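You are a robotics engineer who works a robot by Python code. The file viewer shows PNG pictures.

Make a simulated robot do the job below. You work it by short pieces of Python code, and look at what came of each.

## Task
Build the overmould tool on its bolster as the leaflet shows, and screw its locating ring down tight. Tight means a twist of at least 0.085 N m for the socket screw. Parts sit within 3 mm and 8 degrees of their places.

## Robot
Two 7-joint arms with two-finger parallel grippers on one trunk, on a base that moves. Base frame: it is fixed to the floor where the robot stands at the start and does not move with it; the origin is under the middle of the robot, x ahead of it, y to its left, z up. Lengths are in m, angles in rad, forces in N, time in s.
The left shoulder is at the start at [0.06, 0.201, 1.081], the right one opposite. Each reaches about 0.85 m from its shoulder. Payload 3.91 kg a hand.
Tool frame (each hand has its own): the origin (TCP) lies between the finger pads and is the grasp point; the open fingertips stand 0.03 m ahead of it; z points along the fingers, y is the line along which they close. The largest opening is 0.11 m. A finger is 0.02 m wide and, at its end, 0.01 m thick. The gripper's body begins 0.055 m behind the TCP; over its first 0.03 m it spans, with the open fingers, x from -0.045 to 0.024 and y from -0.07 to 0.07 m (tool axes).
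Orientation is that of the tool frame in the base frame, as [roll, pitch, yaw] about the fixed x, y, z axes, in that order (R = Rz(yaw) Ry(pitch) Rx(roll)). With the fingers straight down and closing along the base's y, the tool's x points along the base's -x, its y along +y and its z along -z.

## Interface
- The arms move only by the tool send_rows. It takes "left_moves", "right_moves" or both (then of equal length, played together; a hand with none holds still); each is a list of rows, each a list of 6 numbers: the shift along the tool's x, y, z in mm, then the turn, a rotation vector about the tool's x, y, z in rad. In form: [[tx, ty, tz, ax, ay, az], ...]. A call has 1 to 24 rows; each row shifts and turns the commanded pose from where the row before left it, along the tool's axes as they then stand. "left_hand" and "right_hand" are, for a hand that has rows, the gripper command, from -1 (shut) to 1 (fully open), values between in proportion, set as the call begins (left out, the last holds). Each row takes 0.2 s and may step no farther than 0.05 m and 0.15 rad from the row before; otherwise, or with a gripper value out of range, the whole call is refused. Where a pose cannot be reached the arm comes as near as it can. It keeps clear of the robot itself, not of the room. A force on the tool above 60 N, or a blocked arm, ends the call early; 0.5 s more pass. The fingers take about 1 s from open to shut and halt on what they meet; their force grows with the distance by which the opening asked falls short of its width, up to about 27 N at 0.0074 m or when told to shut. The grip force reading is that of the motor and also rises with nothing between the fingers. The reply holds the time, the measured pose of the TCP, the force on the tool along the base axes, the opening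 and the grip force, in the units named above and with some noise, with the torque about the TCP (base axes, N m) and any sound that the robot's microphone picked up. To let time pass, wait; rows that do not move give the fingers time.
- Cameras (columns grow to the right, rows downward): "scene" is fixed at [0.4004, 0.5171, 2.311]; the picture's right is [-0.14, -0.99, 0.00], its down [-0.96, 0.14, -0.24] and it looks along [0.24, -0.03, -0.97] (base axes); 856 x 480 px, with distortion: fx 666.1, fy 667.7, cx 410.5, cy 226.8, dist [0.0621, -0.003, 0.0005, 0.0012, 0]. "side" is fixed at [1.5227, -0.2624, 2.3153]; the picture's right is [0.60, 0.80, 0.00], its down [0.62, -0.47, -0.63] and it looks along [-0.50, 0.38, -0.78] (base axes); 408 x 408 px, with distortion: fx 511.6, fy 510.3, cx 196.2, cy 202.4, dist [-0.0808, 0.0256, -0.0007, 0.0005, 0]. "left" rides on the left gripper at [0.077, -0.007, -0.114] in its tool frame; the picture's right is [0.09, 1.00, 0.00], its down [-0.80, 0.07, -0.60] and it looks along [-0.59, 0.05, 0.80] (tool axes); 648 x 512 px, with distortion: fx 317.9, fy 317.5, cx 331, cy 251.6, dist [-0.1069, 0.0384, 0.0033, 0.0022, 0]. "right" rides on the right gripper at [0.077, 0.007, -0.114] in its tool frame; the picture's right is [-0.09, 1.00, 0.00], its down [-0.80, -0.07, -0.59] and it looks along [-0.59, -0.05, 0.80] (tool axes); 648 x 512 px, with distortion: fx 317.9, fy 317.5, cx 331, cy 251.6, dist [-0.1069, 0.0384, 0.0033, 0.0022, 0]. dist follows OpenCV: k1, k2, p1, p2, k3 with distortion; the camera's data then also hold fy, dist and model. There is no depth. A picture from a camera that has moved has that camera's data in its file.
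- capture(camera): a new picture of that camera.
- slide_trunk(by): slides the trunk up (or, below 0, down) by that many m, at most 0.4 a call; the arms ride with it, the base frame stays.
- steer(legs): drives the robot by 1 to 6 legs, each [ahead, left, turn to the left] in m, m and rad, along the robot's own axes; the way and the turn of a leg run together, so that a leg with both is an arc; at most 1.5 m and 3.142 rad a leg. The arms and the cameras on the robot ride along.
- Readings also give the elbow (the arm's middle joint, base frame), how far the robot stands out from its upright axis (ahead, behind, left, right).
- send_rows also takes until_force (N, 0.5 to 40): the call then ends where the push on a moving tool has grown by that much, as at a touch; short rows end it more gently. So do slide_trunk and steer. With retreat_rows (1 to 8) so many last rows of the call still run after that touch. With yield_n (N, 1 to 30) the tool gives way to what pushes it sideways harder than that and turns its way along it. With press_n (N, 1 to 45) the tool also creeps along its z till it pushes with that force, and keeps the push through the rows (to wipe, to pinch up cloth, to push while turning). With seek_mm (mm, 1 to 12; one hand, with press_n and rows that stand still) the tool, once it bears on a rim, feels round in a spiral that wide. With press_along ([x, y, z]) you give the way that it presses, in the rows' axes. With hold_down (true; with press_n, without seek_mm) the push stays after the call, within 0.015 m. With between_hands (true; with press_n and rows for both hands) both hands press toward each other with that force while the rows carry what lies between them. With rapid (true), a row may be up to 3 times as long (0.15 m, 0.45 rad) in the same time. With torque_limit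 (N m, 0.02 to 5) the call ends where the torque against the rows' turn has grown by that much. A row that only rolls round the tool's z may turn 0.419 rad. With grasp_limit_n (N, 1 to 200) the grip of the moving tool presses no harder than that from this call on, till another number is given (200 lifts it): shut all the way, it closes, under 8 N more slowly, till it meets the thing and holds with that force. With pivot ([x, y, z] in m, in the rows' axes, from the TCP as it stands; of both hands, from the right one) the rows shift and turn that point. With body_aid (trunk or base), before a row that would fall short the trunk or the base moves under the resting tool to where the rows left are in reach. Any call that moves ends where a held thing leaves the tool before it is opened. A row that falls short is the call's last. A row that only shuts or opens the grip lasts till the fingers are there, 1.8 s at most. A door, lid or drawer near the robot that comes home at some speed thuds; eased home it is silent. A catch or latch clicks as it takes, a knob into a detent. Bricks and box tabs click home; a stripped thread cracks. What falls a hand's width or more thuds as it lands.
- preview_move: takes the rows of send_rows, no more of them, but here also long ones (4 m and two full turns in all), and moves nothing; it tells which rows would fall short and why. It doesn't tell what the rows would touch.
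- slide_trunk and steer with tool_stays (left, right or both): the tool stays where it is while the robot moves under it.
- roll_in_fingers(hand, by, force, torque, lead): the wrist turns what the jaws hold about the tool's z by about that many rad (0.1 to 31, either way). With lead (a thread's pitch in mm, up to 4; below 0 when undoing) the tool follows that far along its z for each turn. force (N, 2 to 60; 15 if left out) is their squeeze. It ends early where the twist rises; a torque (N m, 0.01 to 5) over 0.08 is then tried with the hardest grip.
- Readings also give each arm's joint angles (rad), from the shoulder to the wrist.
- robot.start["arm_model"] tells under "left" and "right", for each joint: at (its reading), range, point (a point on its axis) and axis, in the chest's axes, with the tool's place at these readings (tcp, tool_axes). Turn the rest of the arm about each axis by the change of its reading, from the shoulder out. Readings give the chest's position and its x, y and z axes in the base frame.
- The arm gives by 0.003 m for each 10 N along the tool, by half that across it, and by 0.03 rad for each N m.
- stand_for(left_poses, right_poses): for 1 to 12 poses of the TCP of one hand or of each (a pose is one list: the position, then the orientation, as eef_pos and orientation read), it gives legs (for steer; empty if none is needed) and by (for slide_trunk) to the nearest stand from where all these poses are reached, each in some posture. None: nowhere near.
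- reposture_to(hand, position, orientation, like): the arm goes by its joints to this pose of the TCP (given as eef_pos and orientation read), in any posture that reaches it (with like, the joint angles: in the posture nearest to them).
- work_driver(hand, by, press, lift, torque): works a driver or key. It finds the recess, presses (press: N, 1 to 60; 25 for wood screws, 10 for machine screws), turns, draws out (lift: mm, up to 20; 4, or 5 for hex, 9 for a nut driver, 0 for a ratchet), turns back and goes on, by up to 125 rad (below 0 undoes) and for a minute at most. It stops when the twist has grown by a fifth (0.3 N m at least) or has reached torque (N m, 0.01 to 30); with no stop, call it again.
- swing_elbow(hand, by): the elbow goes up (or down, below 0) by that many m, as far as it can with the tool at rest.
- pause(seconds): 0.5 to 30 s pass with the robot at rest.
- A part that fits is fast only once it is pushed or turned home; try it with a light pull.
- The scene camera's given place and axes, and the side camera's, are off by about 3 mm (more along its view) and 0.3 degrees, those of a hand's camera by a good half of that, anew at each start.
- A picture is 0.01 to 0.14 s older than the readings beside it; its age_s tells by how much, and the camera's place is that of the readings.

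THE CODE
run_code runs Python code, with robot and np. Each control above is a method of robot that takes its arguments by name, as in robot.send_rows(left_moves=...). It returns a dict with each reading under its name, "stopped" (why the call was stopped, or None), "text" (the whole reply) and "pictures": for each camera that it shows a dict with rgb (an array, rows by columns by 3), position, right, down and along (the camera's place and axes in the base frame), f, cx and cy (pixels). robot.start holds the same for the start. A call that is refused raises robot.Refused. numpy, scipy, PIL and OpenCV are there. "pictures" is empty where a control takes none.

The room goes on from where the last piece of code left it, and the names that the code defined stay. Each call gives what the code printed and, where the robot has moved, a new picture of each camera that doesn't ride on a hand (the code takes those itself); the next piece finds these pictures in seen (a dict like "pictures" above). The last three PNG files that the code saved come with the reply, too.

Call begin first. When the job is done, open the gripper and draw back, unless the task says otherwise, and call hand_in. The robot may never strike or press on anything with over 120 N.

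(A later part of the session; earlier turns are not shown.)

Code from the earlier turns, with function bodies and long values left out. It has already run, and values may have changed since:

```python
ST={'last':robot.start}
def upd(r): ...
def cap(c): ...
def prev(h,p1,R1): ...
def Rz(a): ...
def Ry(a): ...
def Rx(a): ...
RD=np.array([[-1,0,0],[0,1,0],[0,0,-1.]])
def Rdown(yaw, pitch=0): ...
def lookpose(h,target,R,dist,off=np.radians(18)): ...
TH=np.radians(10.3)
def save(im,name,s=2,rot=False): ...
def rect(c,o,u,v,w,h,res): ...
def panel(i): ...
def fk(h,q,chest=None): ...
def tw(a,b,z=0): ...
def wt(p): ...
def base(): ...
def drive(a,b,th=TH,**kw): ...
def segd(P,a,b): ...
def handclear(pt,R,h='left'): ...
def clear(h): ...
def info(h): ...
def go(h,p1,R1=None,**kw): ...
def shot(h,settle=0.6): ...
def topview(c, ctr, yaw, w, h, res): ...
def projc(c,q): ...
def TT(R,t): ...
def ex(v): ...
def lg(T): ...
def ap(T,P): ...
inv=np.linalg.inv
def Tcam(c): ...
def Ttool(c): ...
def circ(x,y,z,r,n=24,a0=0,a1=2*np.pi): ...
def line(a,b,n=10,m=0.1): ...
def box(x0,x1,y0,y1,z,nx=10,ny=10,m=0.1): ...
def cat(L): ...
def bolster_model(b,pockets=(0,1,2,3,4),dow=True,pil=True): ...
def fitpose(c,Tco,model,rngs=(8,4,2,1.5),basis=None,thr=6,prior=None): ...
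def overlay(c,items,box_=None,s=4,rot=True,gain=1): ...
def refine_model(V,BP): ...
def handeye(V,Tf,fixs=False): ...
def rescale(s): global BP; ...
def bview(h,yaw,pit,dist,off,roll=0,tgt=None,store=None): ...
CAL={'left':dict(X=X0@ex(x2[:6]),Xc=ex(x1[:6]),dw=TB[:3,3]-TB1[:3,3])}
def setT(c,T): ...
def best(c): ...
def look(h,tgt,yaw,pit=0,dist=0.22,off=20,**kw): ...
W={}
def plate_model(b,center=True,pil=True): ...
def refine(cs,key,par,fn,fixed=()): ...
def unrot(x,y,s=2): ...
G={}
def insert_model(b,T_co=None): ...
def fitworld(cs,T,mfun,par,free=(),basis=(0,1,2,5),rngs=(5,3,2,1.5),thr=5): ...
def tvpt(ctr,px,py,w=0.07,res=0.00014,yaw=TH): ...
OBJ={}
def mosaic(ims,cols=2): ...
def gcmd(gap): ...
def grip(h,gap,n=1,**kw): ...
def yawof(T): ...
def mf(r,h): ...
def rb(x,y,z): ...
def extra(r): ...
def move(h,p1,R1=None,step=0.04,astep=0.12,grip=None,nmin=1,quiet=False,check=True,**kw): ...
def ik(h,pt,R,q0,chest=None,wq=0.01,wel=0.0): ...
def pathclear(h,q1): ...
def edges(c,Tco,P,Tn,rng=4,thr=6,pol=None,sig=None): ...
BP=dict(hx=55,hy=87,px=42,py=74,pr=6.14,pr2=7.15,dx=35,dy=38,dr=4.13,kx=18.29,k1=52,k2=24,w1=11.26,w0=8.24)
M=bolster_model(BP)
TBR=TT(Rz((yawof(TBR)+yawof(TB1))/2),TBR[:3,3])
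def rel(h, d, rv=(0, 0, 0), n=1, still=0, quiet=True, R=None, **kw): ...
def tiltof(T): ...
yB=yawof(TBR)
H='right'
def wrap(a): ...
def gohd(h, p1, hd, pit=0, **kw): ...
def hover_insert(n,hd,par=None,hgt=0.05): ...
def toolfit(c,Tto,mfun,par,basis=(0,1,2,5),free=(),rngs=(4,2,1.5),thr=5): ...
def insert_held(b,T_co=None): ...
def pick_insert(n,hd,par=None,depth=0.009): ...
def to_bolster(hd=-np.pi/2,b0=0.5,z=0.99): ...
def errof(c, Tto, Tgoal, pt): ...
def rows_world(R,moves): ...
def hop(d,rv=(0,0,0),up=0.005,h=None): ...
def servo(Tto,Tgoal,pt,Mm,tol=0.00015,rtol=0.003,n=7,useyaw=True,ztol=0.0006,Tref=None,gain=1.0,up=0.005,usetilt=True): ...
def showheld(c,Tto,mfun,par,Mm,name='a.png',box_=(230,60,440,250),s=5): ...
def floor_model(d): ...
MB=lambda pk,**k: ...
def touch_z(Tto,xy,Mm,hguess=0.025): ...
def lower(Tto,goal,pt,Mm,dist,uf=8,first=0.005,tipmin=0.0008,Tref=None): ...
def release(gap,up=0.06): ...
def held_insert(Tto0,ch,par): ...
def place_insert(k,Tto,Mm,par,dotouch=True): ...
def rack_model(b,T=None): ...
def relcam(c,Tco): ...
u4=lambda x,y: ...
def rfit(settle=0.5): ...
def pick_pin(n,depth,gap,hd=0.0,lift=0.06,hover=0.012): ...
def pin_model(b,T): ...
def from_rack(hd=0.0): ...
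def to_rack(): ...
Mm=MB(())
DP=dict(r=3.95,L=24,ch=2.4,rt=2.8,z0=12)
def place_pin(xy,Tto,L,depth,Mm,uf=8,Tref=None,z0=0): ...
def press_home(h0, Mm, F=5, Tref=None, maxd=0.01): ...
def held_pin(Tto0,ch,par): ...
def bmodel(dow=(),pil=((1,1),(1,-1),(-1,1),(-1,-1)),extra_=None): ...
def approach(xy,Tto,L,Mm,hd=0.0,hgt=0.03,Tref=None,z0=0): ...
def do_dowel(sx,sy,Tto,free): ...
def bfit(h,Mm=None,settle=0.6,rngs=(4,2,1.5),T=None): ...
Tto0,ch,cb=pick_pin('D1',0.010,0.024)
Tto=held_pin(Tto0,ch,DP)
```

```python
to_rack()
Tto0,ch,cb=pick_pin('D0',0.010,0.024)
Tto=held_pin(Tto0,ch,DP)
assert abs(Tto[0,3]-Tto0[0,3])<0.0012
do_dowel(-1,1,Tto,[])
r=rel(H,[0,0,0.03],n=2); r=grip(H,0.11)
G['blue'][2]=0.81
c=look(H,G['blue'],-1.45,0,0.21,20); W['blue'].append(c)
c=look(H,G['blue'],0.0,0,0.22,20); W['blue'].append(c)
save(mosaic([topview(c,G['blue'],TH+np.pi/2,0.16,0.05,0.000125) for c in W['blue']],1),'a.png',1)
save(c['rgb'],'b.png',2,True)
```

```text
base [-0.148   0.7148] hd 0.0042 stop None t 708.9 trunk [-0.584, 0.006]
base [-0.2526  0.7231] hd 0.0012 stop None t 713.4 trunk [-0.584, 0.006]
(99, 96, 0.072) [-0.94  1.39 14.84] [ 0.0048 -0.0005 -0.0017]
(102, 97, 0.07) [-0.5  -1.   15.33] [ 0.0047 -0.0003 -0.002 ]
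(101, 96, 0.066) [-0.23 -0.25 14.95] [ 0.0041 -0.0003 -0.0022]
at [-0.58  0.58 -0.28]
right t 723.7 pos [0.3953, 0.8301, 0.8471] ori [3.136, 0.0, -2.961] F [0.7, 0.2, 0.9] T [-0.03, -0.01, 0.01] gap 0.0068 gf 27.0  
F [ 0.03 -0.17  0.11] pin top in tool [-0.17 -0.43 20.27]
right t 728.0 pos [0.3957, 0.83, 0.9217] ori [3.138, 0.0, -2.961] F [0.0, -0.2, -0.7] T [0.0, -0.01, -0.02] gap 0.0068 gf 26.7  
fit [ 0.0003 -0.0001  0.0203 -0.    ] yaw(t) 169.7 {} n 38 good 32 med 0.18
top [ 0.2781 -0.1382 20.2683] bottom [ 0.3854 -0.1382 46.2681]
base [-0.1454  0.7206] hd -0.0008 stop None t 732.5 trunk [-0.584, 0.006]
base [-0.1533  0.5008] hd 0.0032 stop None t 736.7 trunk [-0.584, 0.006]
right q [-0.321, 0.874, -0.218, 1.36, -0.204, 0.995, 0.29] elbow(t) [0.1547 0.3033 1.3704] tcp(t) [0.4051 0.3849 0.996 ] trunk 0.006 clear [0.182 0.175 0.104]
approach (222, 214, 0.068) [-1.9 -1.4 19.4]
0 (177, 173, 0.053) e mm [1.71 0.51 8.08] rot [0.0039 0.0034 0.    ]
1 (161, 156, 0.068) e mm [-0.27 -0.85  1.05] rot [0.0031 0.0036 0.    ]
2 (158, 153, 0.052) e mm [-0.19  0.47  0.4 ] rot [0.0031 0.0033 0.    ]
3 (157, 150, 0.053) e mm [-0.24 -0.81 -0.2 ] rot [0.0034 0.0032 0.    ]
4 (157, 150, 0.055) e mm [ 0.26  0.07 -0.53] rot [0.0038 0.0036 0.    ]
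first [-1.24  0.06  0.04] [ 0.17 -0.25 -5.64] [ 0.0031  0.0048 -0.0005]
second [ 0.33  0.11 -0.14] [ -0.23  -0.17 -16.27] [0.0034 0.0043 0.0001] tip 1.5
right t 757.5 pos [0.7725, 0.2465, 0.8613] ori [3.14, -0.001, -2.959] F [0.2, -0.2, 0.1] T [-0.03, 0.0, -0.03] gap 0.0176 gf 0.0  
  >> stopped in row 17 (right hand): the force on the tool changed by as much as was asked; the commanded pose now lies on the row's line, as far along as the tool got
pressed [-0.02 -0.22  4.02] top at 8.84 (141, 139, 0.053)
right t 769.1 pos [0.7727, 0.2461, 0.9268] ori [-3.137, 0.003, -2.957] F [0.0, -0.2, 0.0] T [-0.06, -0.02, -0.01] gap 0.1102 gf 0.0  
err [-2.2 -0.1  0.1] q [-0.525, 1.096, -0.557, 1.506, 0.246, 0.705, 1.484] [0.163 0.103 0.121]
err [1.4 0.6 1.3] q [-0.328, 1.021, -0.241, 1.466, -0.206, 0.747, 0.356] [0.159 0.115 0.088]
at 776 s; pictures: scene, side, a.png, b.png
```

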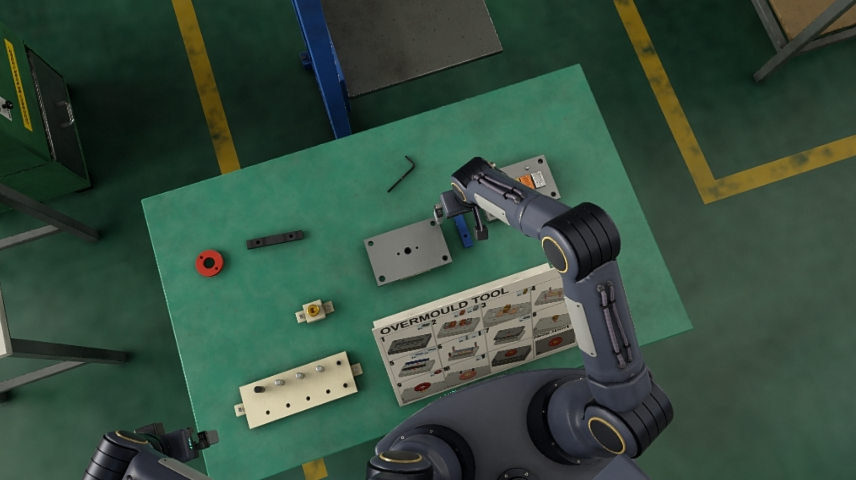

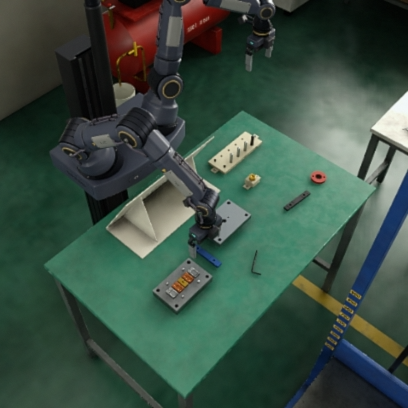

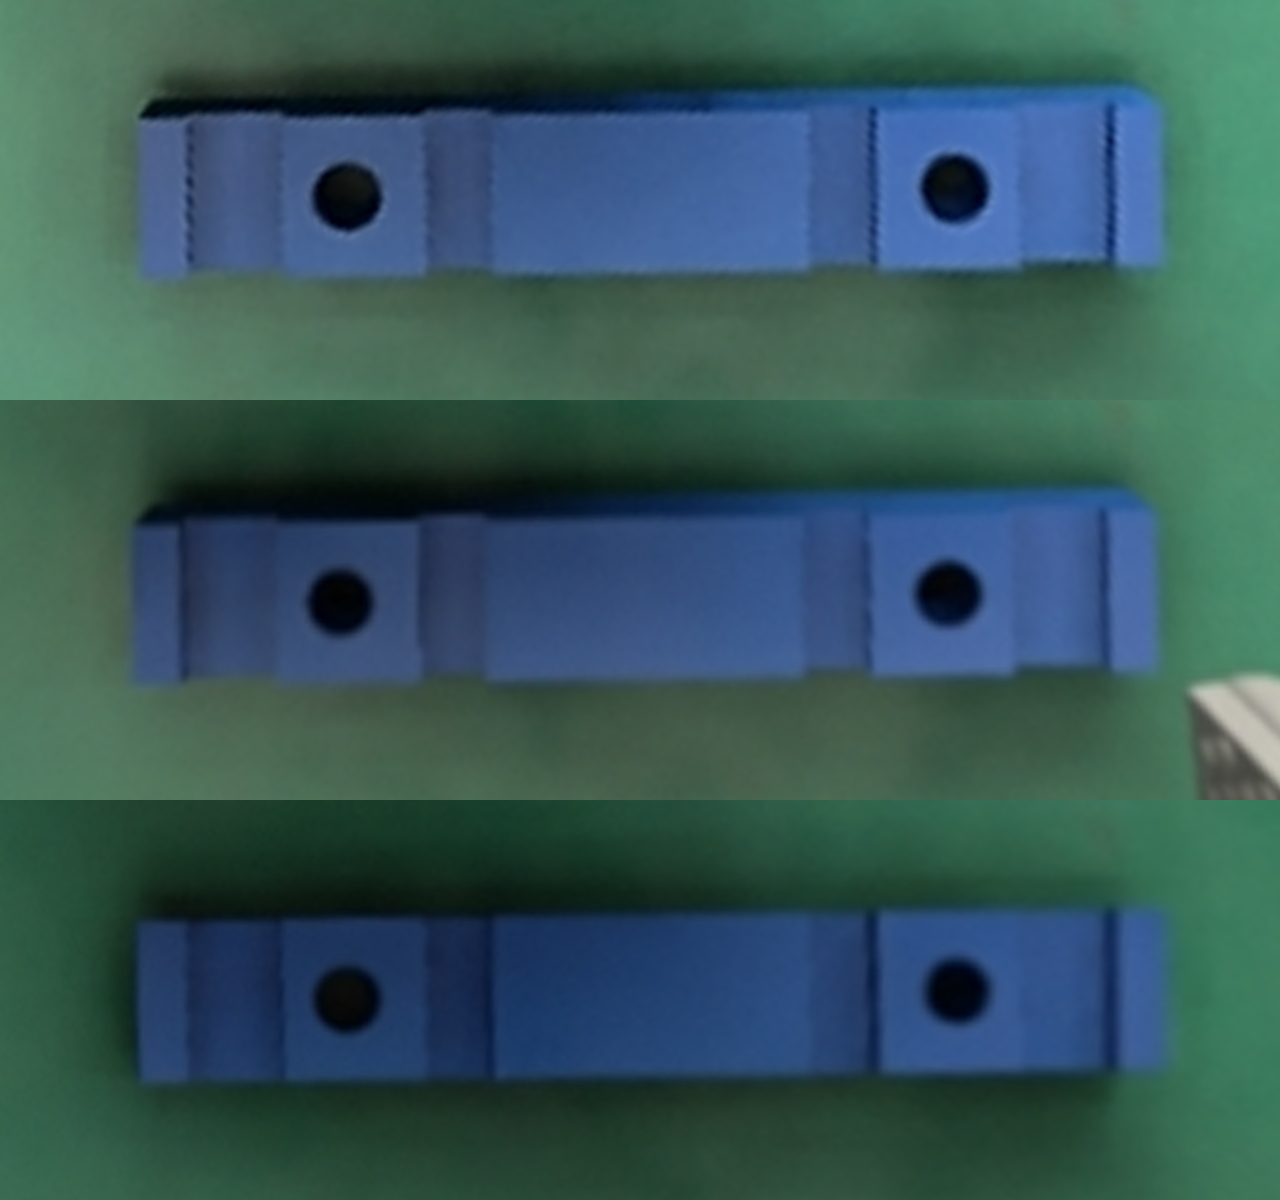

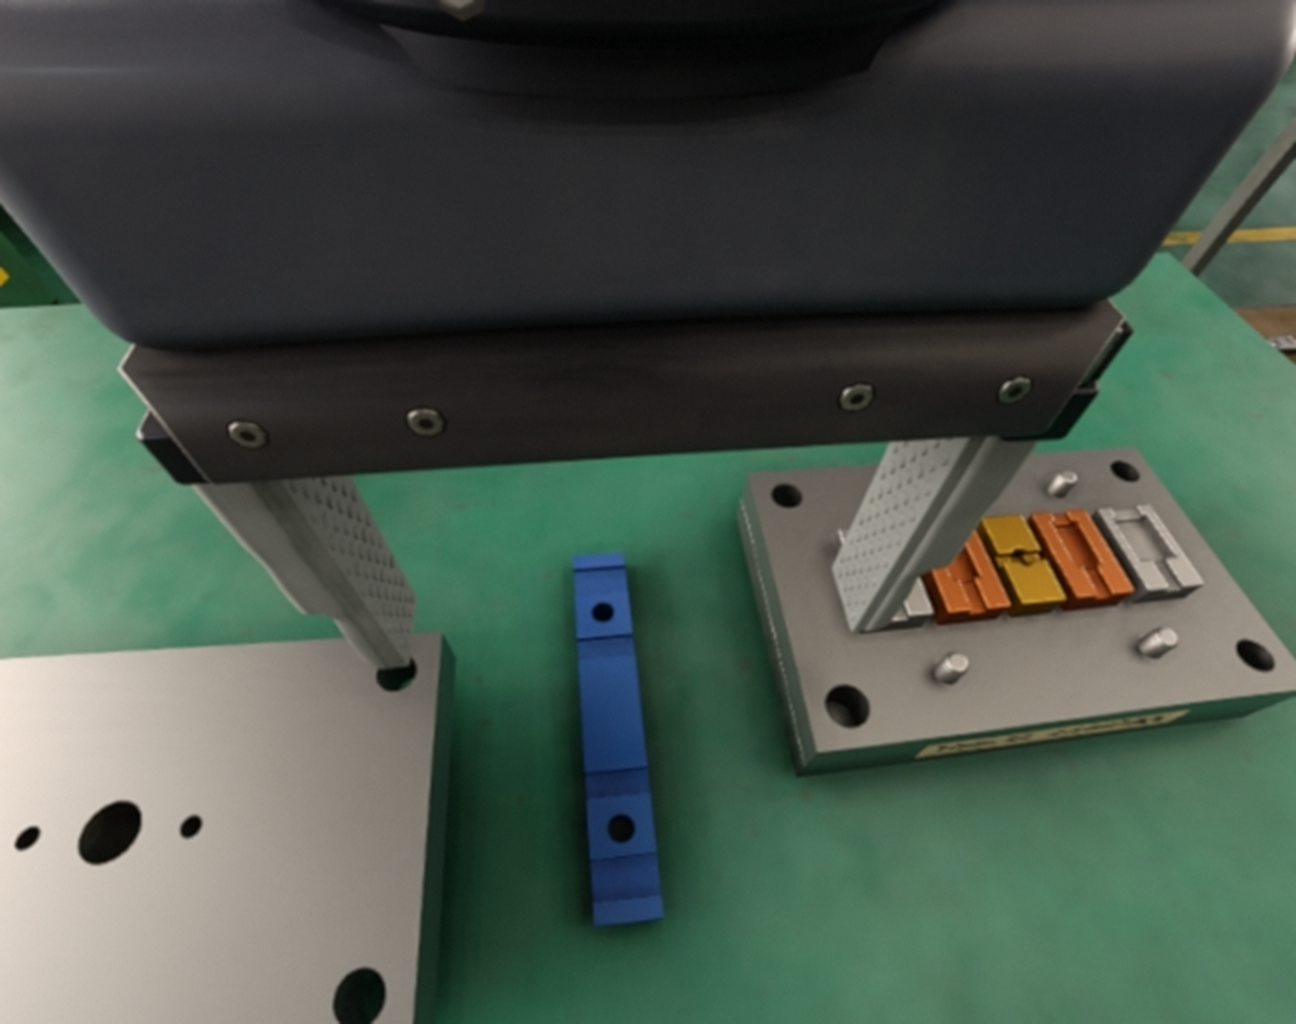

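```python
RLP=dict(w=10,l=64,hy=38,r=4.3)
def rail_model(b,T=None):
    w,l,hy,r=[b[k]/1000 for k in ('w','l','hy','r')]
    L=[];pol=[]
    for sx in (-1,1):
        for y0,y1,n in [(-0.019,0.019,12),(0.029,0.045,6),(-0.045,-0.029,6),(0.059,0.063,2),(-0.063,-0.059,2)]:
            L.append(line((sx*w,y0,0),(sx*w,y1,0),n,0.02)); pol.append(np.zeros(n))
        L.append(line((-w,sx*l,0),(w,sx*l,0),8,0.12)); pol.append(np.zeros(8))
        L.append(circ(0,sx*hy,0,r,20)); pol.append(np.ones(20))
    return cat(L)+(np.concatenate(pol),)
OBJ['blue']=TT(Rz(TH+np.pi/2+0.01),G['blue'])
OBJ['blue'],RLP=fitworld(W['blue'],OBJ['blue'],rail_model,RLP,('w','l','hy','r'),rngs=(6,4,2,1.5))
def pick_rail(n,hd,depth=0.0052,gap=0.036):
    T=OBJ[n]; T[2,3]=0.810; pg=T[:3,3]+[0,0,0.03-depth]; R=Rdown(TH+hd)
    r=gohd(H,pg+[0,0,0.06],hd,grip=gcmd(gap)); r=move(H,pg+[0,0,0.010],R,step=0.015,quiet=True)
    for i in range(3):
        c=best(shot(H,0.5)); T1,q=fitworld([c],T,rail_model,RLP,(),basis=(0,1,2,5),rngs=(4,2,1.5)); e=T1[:3,3]-c['Tt'][:3,3]+[0,0,0.03-depth]
        ey=wrap(yawof(T1)-np.pi/2-np.arctan2(-c['Tt'][1,0],-c['Tt'][0,0])); ey=wrap(2*ey)/2; print('offset mm',e*1000,'yaw',ey)
        if np.abs(e[:2]).max()<0.0008 and abs(ey)<0.008: break
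        if i<2: hop(np.r_[e[:2]*0.8,0],[0,0,ey if abs(ey)>0.006 else 0])
    r=rel(H,[0,0,e[2]],n=5,until_force=4)
    r=grip(H,0); c0=best(shot(H,0.5)); Tto=inv(c0['Tt'])@T1
    r=rel(H,[0,0,0.05],n=5,quiet=False); c=best(shot(H,0.8))
    Tto[:3,:3]=RD.T@Rz(np.pi/2*np.sign(Tto[1,0])); Tto[1,3]=0
    T2,q=toolfit(c,Tto,rail_model,RLP,basis=(0,1,2,5)); print('held',Tto[:3,3]*1000,T2[:3,3]*1000,lg(inv(Tto)@T2)[3:])
    T3,q=toolfit(c,T2,rail_model,RLP,basis=(0,1,2,3,5)); print('held',T3[:3,3]*1000,lg(inv(Tto)@T3)[3:])
    save(overlay(c,[(inv(CAL[H]['X'])@T2,rail_model(RLP)[0])],(250,20,430,300),s=4),'a.png',1)
    return T2,T3,c
RLP=dict(w=10,l=64,hy=38,r=RLP['r'])
Tto,T3,ch=pick_rail('blue',wrap(yawof(OBJ['blue'])-np.pi/2-TH))
```

```text
fit [0.7573 0.3541 0.8108 1.7651] yaw(t) 90.8 {'w': 9.89, 'l': 63.75, 'hy': 37.96, 'r': 4.32} n 335 good 231 med 0.23
fit [0.7581 0.3547 0.8108 1.7631] yaw(t) 90.7 {} n 101 good 101 med 0.12
offset mm [  0.471    0.6638 -10.2282] yaw 0.0009439632242620455
right t 781.6 pos [0.7547, 0.3543, 0.834] ori [3.136, -0.002, -2.95] F [-0.1, -0.9, 0.2] T [0.0, 0.01, -0.02] gap 0.0191 gf 27.1  
right t 783.6 pos [0.7561, 0.3547, 0.8849] ori [3.136, -0.002, -2.95] F [-0.2, -0.2, -0.2] T [-0.03, 0.04, 0.0] gap 0.0191 gf 26.6  
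fit [-0.0018 -0.0001  0.0241  0.    ] yaw(t) 79.7 {} n 100 good 87 med 0.13
held [-3.1769  0.     23.7821] [-1.7787 -0.0532 24.1184] [0.     0.     0.0008]
fit [-0.0019 -0.0001  0.0244  0.006 ] yaw(t) 79.6 {} n 100 good 88 med 0.1
held [-1.8701 -0.0671 24.3778] [-0.0054 -0.      0.001 ]
at 784 s; pictures: scene, side, a.png
```

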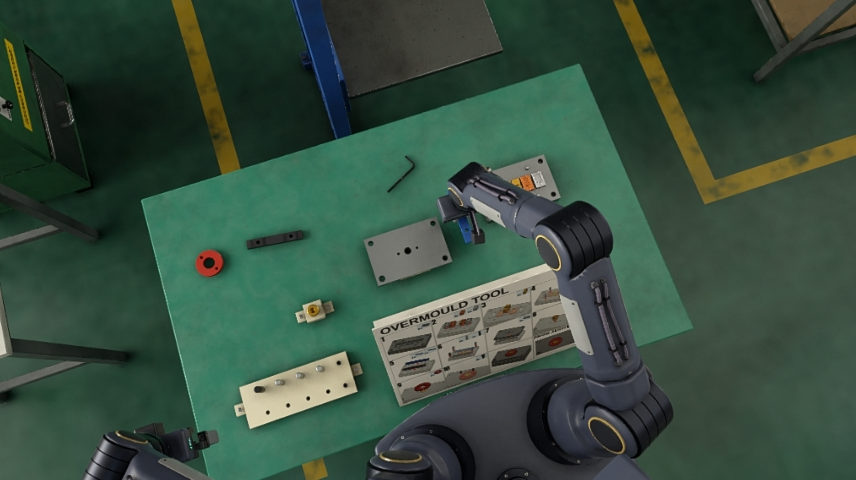

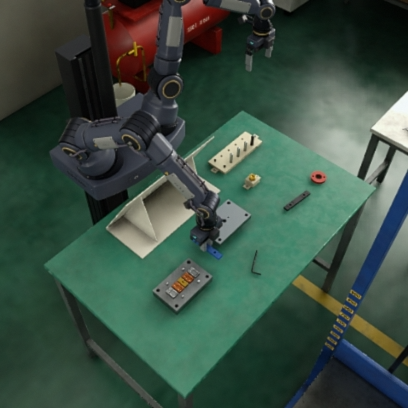

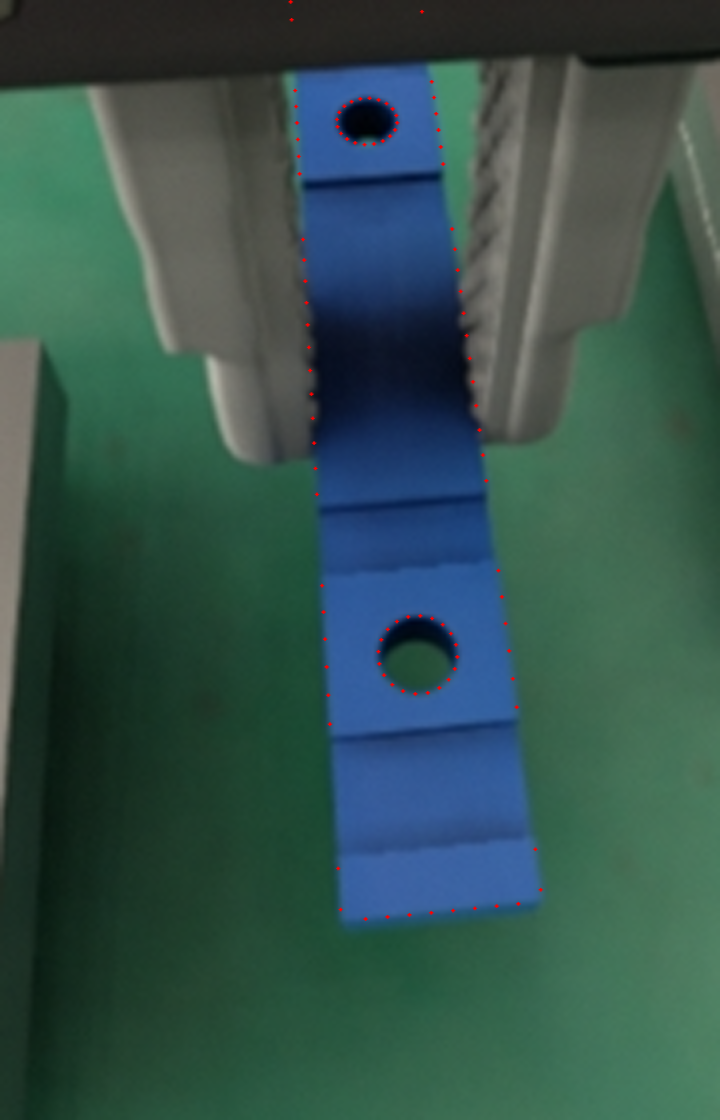

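```python
def place_rail(x,Tto,hd):
    Mm=bmodel(())
    R=Rdown(yB+hd); Rg=TBR[:3,:3].T@R@Tto[:3,:3]; Rg=Rz(np.round(np.arctan2(Rg[1,0],Rg[0,0])/np.pi)*np.pi)
    goal=TT(Rg,[x,0,0.009+0.010+0.0015]); pt=np.array([0,0,-0.010]); Tt=TBR@goal@inv(Tto)
    r=go(H,Tt[:3,3]+[0,0,0.03],Tt[:3,:3],quiet=True)
    c=bfit(H,Mm); e,er=errof(c,Tto,goal,pt); print(c['st'],e*1000,er); rel(H,TBR[:3,:3]@(np.array([0,0,0.006])-e),n=5)
    c,e=servo(Tto,goal,pt,Mm,tol=0.0003,rtol=0.008,n=9,gain=0.6,ztol=0.0008,usetilt=False)
    d=c['Tbt'][2,3]-0.03-0.0105
    r=rel(H,[0,0,-d],n=12,until_force=5,yield_n=2)
    c=bfit(H,Mm); e,er=errof(c,Tto,goal,pt); print('down',mf(ST['last'],H),(e*1000).round(2),er.round(4),'tip',round(c['Tbt'][2,3]*1000-30,2),'rail bottom',ap(c['Tbt']@Tto,pt)[2]*1000)
    showheld(c,Tto,rail_model,RLP,Mm,box_=(200,20,460,300),s=4); return c,e
Tto=Tto@ex(lg(inv(Tto)@T3)/2)
r=rel(H,[0,0,0.04],n=2)
r=gohd(H,tw(0.43,0.33,0.93),-np.pi/2)
c,e=place_rail(0.035,Tto,-np.pi/2)
```

```text
(201, 192, 0.067) [-0.9372  0.8044 32.7927] [ 0.0003 -0.0099  0.0068]
0 (170, 154, 0.081) e mm [-0.77 -0.89  4.2 ] rot [0.     0.     0.0067]
1 (149, 141, 0.094) e mm [ 0.76 -0.04  0.1 ] rot [ 0.      0.     -0.0021]
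2 (149, 135, 0.083) e mm [ 0.75 -0.47 -0.88] rot [ 0.      0.     -0.0021]
3 (154, 139, 0.085) e mm [-0.33  0.2   0.1 ] rot [ 0.      0.     -0.0021]
4 (151, 139, 0.076) e mm [-0.29  0.37  0.18] rot [ 0.      0.     -0.0021]
5 (152, 141, 0.1) e mm [ 0.92 -0.1   0.02] rot [ 0.     0.    -0.002]
6 (154, 138, 0.105) e mm [-0.91 -0.57 -0.38] rot [ 0.      0.     -0.0021]
7 (147, 136, 0.09) e mm [ 0.04  0.07 -0.16] rot [ 0.     0.    -0.002]
down [ 0.01  0.14 -0.02] [ 0.29 -0.09 -3.78] [-0.0021 -0.0066 -0.0016] tip 10.96 rail bottom 6.715803045298934
at 810 s; pictures: scene, side, a.png
```

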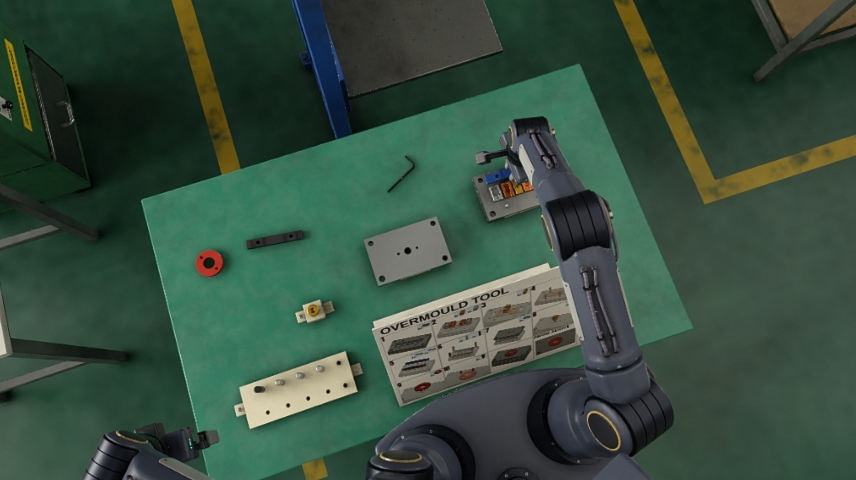

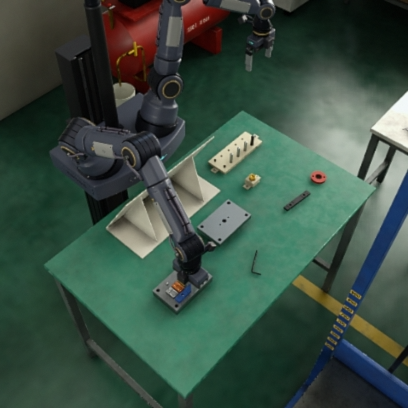

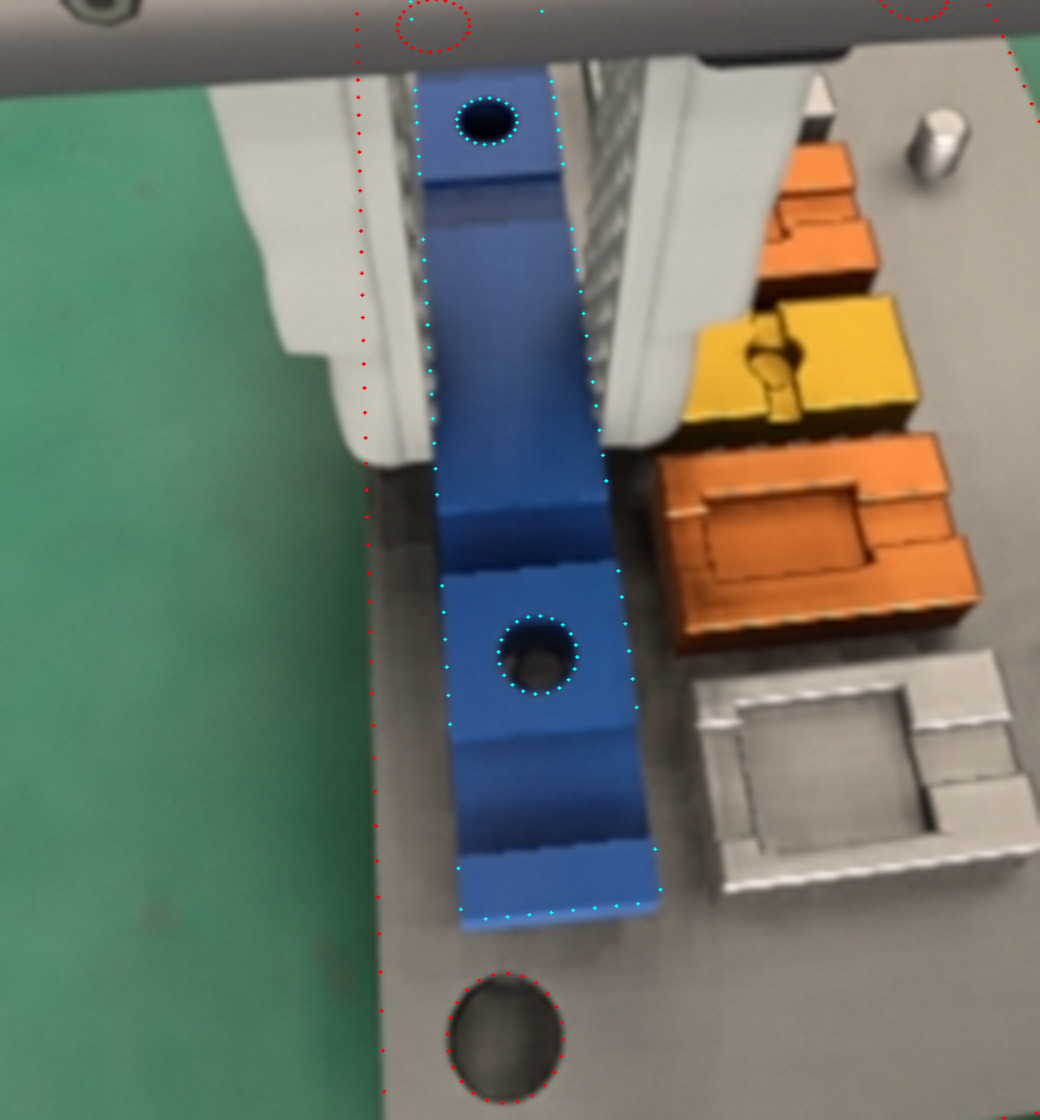

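```python
Mm=bmodel(())
r=rel(H,[0,0,-0.0009],n=3,until_force=2); c=bfit(H,Mm); print(mf(ST['last'],H),c['Tbt'][2,3]*1000-30)
r=grip(H,0.027); extra(r); c=bfit(H,Mm)
def railcheck(c,x):
    cc=relcam(c,c['Tcb']); T,q=fitworld([cc],TT(np.eye(3),[x,0,0.010]),rail_model,RLP,(),basis=(0,1,2,3,5),rngs=(5,3,1.5)); print('rail at',T[:3,3]*1000,lg(T)[3:])
    save(overlay(c,[(c['Tcb'],Mm[0]),(c['Tcb']@T,rail_model(RLP)[0])],(200,20,460,300),s=4),'a.png',1)
railcheck(c,0.035)
```

```text
[-0.23  0.06 -0.45] 10.236752557693293
right t 812.7 pos [0.8467, 0.2226, 0.87] ori [3.137, -0.002, 1.752] F [-0.2, 0.4, 0.5] T [-0.02, 0.0, -0.05] gap 0.0271 gf 0.0  
fit [0.0348 0.0003 0.0101 0.0027] yaw(t) -10.1 {} n 100 good 86 med 0.15
rail at [34.7855  0.3096 10.1324] [-0.0035 -0.      0.0027]
at 813 s; pictures: scene, side, a.png
```

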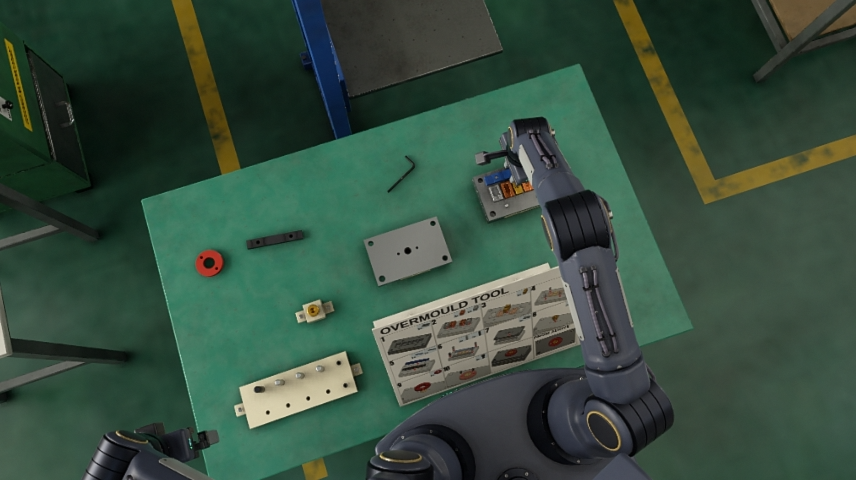

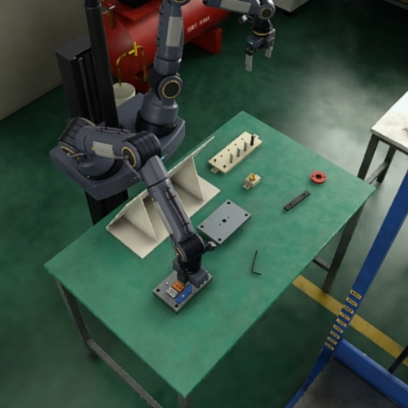

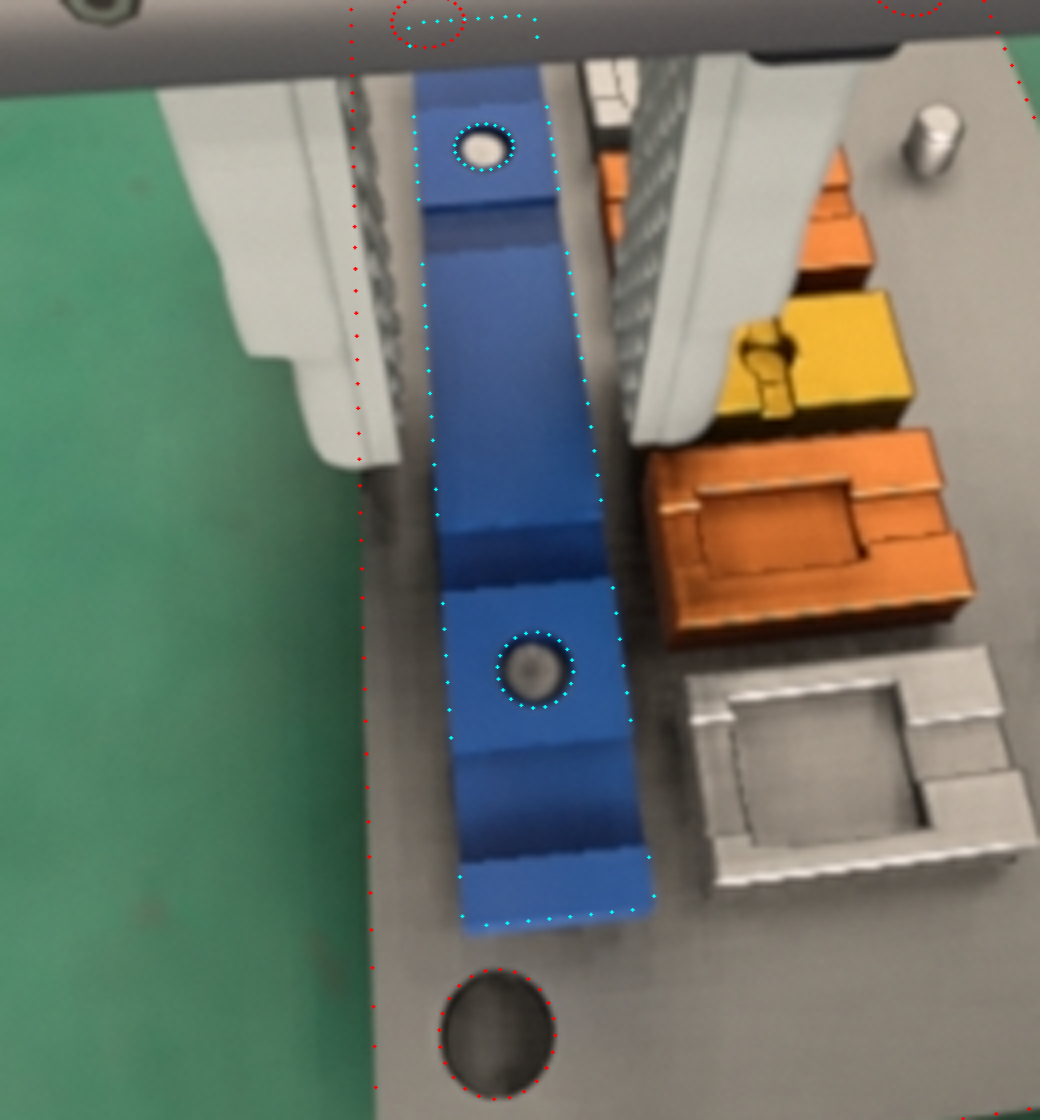

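```python
r=rel(H,[0,0,0.05],n=4); r=gohd(H,tw(0.41,0.30,1.0),0); r=drive(-0.15,0.72); info('right')
G['black'][2]=0.81
OBJ['black']=TT(Rz(TH+np.radians(-8)),G['black'])
OBJ['black'],q=fitworld(W['black'],OBJ['black'],rail_model,RLP,(),basis=(0,1,5),rngs=(8,5,3,1.5))
c=W['black'][0]; save(overlay(c,[(inv(c['T'])@OBJ['black'],rail_model(RLP)[0])]),'b.png',1)
H='left'
r=go(H,tw(0.30,1.0,1.1),Rdown(TH)); info(H)
hd=wrap(yawof(OBJ['black'])-np.pi/2-TH); print(hd)
Tto,T3,ch=pick_rail('black',hd)
```

```text
base [-0.1505  0.7216] hd 0.0072 stop None t 819.7 trunk [-0.584, 0.006]
right q [-0.197, 0.813, -0.258, 1.358, -0.194, 1.0, 0.124] elbow(t) [0.1566 0.4866 1.3752] tcp(t) [0.4163 0.5218 1.0022] trunk 0.006 clear [0.181 0.183 0.117]
fit [0.7726 0.7825 0.81   0.0563] yaw(t) -7.1 {} n 106 good 102 med 0.11
left t 822.7 pos [0.5743, 0.921, 1.101] ori [3.137, 0.0, -2.957] F [0.3, -0.2, 0.4] T [-0.02, 0.0, -0.01] gap 0.1101 gf 0.0  
left q [0.545, 0.393, 0.663, 1.698, -0.632, 1.232, 0.328] elbow(t) [0.0147 1.0895 1.4122] tcp(t) [0.3011 0.9982 1.101 ] trunk 0.006 clear [0.316 0.368 0.273]
-1.694248223672866
fit [0.773  0.7828 0.8099 0.0548] yaw(t) -7.2 {} n 79 good 75 med 0.08
offset mm [  0.2078  -0.0197 -11.1006] yaw 0.0013105784035865042
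left t 830.0 pos [0.7714, 0.7848, 0.834] ori [3.136, 0.001, 1.623] F [0.5, -0.5, -0.7] T [-0.02, 0.0, 0.0] gap 0.0198 gf 27.1  
left t 831.9 pos [0.7717, 0.7848, 0.8848] ori [3.136, 0.001, 1.623] F [-0.1, 0.6, -1.6] T [-0.03, -0.02, 0.02] gap 0.0196 gf 26.8  
fit [-0.0013  0.0003  0.025   0.    ] yaw(t) 79.7 {} n 96 good 88 med 0.08
held [-1.1724  0.     24.7709] [-1.3138  0.2769 25.0364] [0.     0.     0.0004]
fit [-0.0013  0.0003  0.0249  0.0036] yaw(t) 79.7 {} n 96 good 88 med 0.07
held [-1.2614  0.2641 24.8629] [0.0032 0.     0.0006]
at 833 s; pictures: scene, side, b.png, a.png
```

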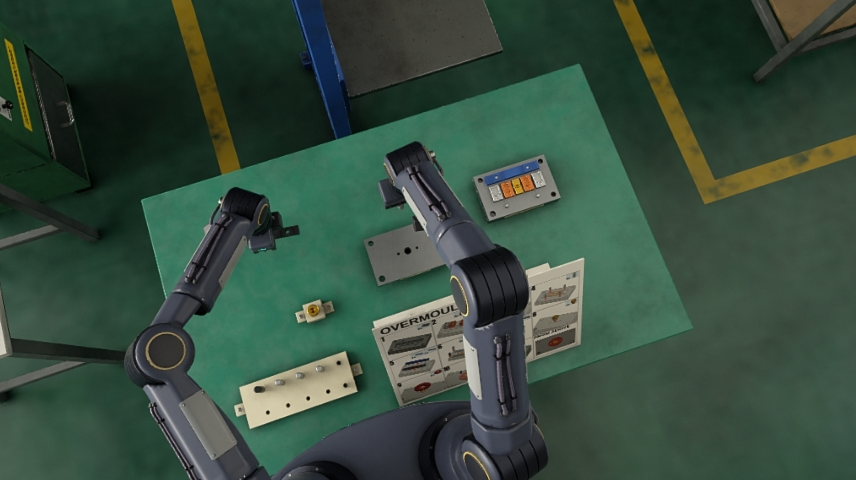

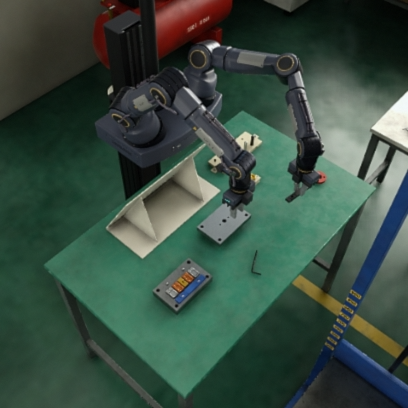

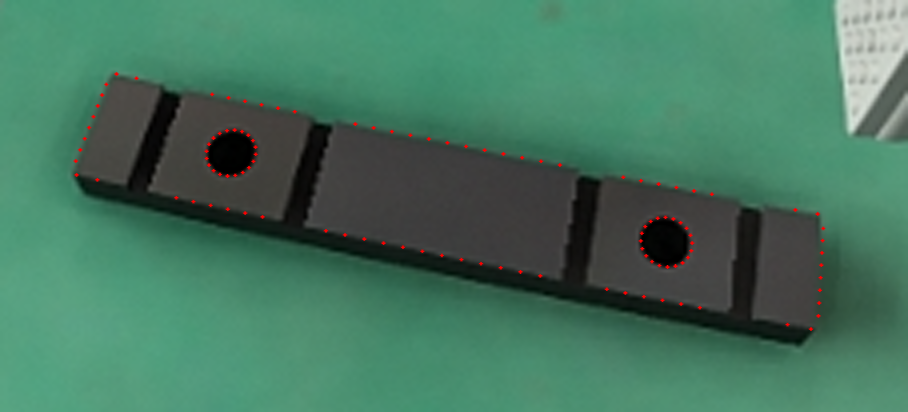

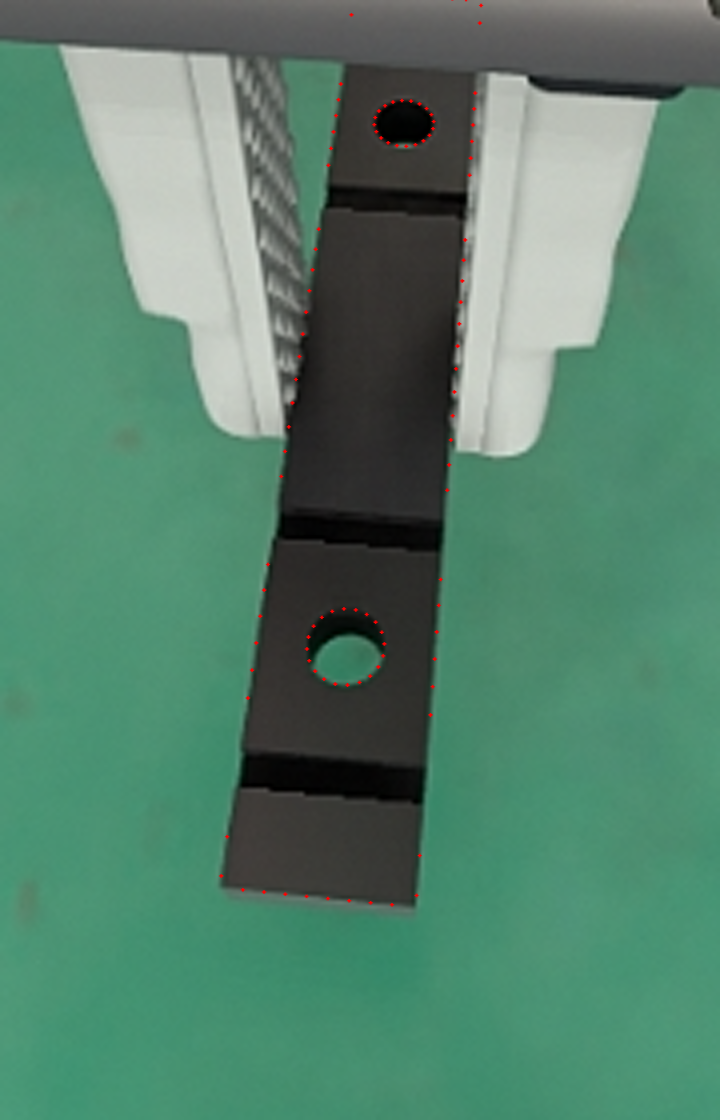

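```python
def setdown(Tto,Tgoal,gap,up=0.06):
    Tt=Tgoal@inv(Tto)
    r=go(H,Tt[:3,3]+[0,0,0.05],Tt[:3,:3],quiet=True); r=move(H,Tt[:3,3]+[0,0,0.005],Tt[:3,:3],step=0.015,quiet=True)
    r=rel(H,[0,0,-0.009],n=14,until_force=2.5,quiet=False); print('expected z',Tt[2,3])
    if not r['stopped']: raise Exception('no touch')
    release(gap,up)
Tg=TT(Rz(TH),tw(0.37,0.78,0.81))
print(tiltof(Tg@inv(Tto))[2]-TH)
setdown(Tto,Tg,0.036); OBJ['black']=Tg
G['ring'][2]=0.81
r=grip(H,0.085)
c=look(H,G['ring'],0.4,0,0.2,21); W['ring'].append(c)
save(mosaic([topview(c,G['ring'],TH,0.08,0.08,0.000125) for c in W['ring']+W['black']],3),'a.png',0.75)
```

```text
-1.5712286509824038
  >> stopped in row 12 (left hand): the force on the tool changed by as much as was asked; the commanded pose now lies on the row's line, as far along as the tool got
left t 837.7 pos [0.6848, 0.7222, 0.834] ori [3.14, 0.002, 1.746] F [-0.1, 0.0, -0.2] T [0.05, 0.03, -0.03] gap 0.0196 gf 27.0 STOP stopped in row 12 (left hand): the force on the tool changed by as much as was asked; the commanded pose now lies on the row's line, as far along as the tool got
expected z 0.8350363965341087
left t 838.5 pos [0.6848, 0.7224, 0.8343] ori [3.14, 0.002, 1.746] F [-0.1, -0.5, -0.1] T [0.05, 0.03, 0.0] gap 0.0357 gf 0.2  
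left t 840.9 pos [0.6821, 0.721, 0.8957] ori [3.136, 0.006, 1.748] F [-0.8, -0.5, 0.0] T [0.02, 0.03, 0.01] gap 0.0849 gf 0.0  
err [-0.4 -1.2 -1.9] q [0.319, 1.15, 0.389, 1.052, -0.824, 1.077, 0.674] [0.31  0.346 0.325]
at 846 s; pictures: scene, side, a.png
```

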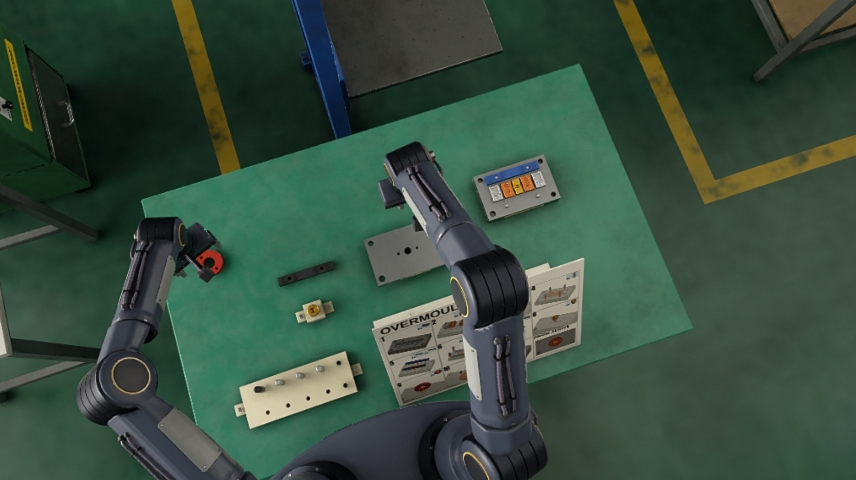

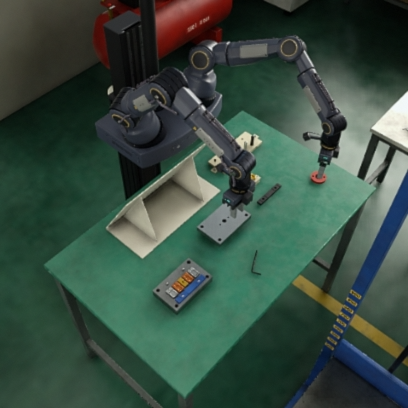

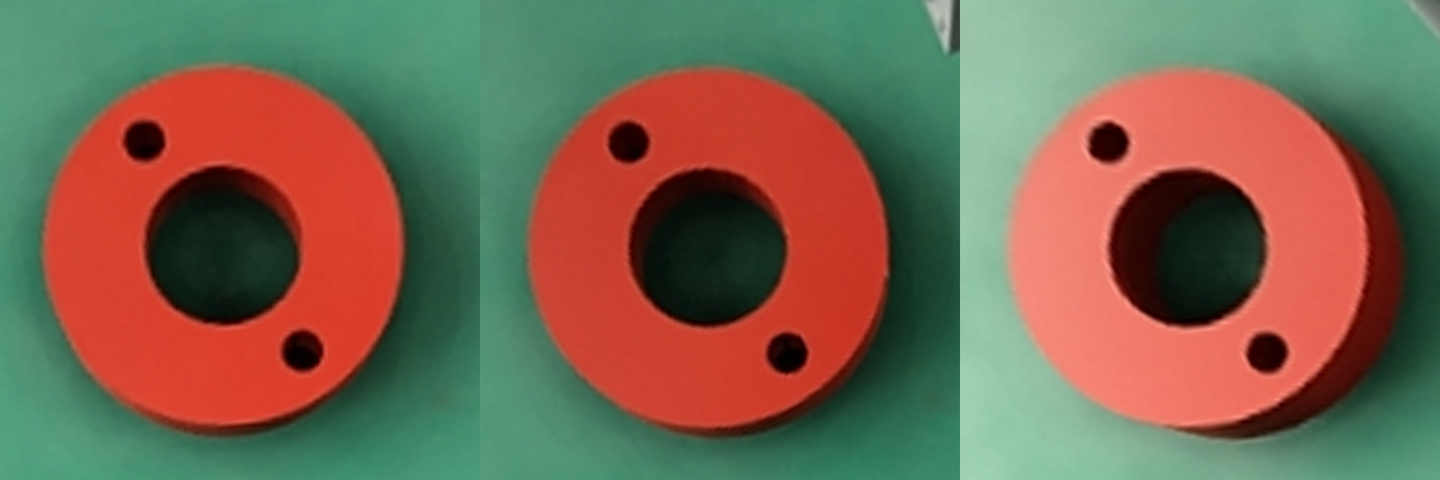

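```python
RGP=dict(R=30,ri=13.2,hy=22,r=3.4)
def ring_model(b,T=None):
    R_,ri,hy,r=[b[k]/1000 for k in ('R','ri','hy','r')]
    L=[circ(0,0,0,R_,60),circ(0,0,0,ri,36),circ(0,hy,0,r,16),circ(0,-hy,0,r,16)]
    P,Tn=cat(L); return P,Tn,np.r_[np.zeros(60),np.ones(68)]
OBJ['ring']=TT(Rz(TH+np.radians(37+90)),tvpt(G['ring'],226/0.75,246/0.75,0.08,0.000125))
OBJ['ring'],RGP=fitworld(W['ring']+W['black'],OBJ['ring'],ring_model,RGP,('R','ri','hy','r'))
RGP.update(R=30,hy=22)
def pick_flat(n,hd,mfun,par,ztop,depth,gap,lift=0.05):
    T=OBJ[n].copy(); T[2,3]=ztop; pg=T[:3,3]+[0,0,0.03-depth]; R=Rdown(TH+hd)
    r=gohd(H,pg+[0,0,0.06],hd,grip=gcmd(gap)); r=move(H,pg+[0,0,depth+0.004],R,step=0.015,quiet=True)
    for i in range(4):
        c=best(shot(H,0.5)); T1,q=fitworld([c],T,mfun,par,(),basis=(0,1,2,5),rngs=(5,3,1.5)); e=T1[:3,3]-c['Tt'][:3,3]+[0,0,0.03-depth]
        ey=wrap(yawof(T1)-np.pi/2-np.arctan2(-c['Tt'][1,0],-c['Tt'][0,0])); ey=wrap(2*ey)/2; print('offset mm',e*1000,'yaw',ey)
        if np.abs(e[:2]).max()<0.0008 and abs(ey)<0.012: break
        if i<3: hop(np.r_[e[:2]*0.8,0],[0,0,ey if abs(ey)>0.008 else 0])
    r=rel(H,[0,0,e[2]],n=6,until_force=4)
    r=grip(H,0); c0=best(shot(H,0.5)); Tto=inv(c0['Tt'])@T1
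    r=rel(H,[0,0,lift],n=5,quiet=False); c=best(shot(H,0.8))
    Tto[:3,:3]=RD.T@Rz(np.pi/2*np.sign(Tto[1,0])); Tto[1,3]=0
    T2,q=toolfit(c,Tto,mfun,par,basis=(0,1,2,5)); T3,q=toolfit(c,T2,mfun,par,basis=(0,1,2,3,4,5)); print('held',T2[:3,3]*1000,T3[:3,3]*1000,lg(inv(Tto)@T3)[3:])
    save(overlay(c,[(inv(CAL[H]['X'])@T2,mfun(par)[0])],(220,60,450,270),s=4),'a.png',1)
    return T2,T3,c
Tto,T3,ch=pick_flat('ring',wrap(yawof(OBJ['ring'])-np.pi/2-TH),ring_model,RGP,0.81,0.007,0.08)
Tg=TT(Rz(TH+np.radians(130)),tw(0.30,0.885,0.81)); setdown(Tto,Tg,0.08); OBJ['ring']=Tg
r=go(H,tw(0.30,0.95,1.08),Rdown(TH),grip=1); r=go('left',rb(0.24,0.52,1.17),Rdown(TH)); info('left')
H='right'
```

```text
fit [0.7381 0.9341 0.8092 2.3963] yaw(t) 127.0 {'R': 29.95, 'ri': 13.32, 'hy': 22.02, 'r': 3.44} n 384 good 339 med 0.23
fit [0.7387 0.9347 0.8092 2.3951] yaw(t) 126.9 {} n 128 good 128 med 0.07
offset mm [ -1.7263   1.4144 -10.1031] yaw -0.00021895219011636158
fit [0.7385 0.9341 0.8096 2.3953] yaw(t) 126.9 {} n 128 good 128 med 0.09
offset mm [ -0.6373  -0.6202 -11.2421] yaw -2.6197280027950853e-05
left t 854.3 pos [0.737, 0.9369, 0.8314] ori [3.137, -0.004, -2.318] F [-0.1, 0.6, -0.5] T [0.04, 0.07, 0.0] gap 0.0592 gf 26.8  
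left t 856.1 pos [0.7372, 0.9363, 0.8813] ori [3.139, -0.002, -2.318] F [-1.0, -0.6, -1.5] T [-0.03, 0.0, 0.02] gap 0.0592 gf 26.6  
fit [-0.0003  0.0003  0.0214  0.    ] yaw(t) 79.7 {} n 123 good 97 med 0.12
fit [-0.0003  0.0003  0.0215 -0.0104] yaw(t) 79.7 {} n 124 good 96 med 0.1
held [-0.2819  0.2729 21.4431] [-0.3059  0.3133 21.4883] [-0.0009  0.0085 -0.0003]
  >> stopped in row 10 (left hand): the force on the tool changed by as much as was asked; the commanded pose now lies on the row's line, as far along as the tool got
left t 862.2 pos [0.595, 0.8098, 0.8323] ori [-3.14, -0.002, -2.265] F [-0.5, -1.0, 0.8] T [0.01, 0.03, 0.0] gap 0.0592 gf 26.9 STOP stopped in row 10 (left hand): the force on the tool changed by as much as was asked; the commanded pose now lies on the row's line, as far along as the tool got
expected z 0.8314431302755112
left t 863.0 pos [0.5946, 0.8094, 0.8319] ori [-3.14, -0.003, -2.256] F [0.2, 0.5, 0.8] T [-0.02, -0.02, -0.01] gap 0.0802 gf 0.0  
left t 866.3 pos [0.5837, 0.8737, 1.0769] ori [-3.136, 0.007, -2.97] F [-0.2, -0.3, -0.5] T [-0.01, -0.02, -0.01] gap 0.11 gf 0.0  
left t 868.8 pos [0.3151, 1.1236, 1.1742] ori [-3.141, -0.002, -2.964] F [-0.2, -0.1, -0.3] T [0.0, -0.01, -0.01] gap 0.11 gf 0.0  
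left q [1.04, -0.096, 0.127, 1.669, -0.208, 1.293, -0.892] elbow(t) [-0.1076  1.0105  1.4655] tcp(t) [0.0823 1.2439 1.1742] trunk 0.006 clear [0.318 0.547 0.519]
at 869 s; pictures: scene, side, a.png
```

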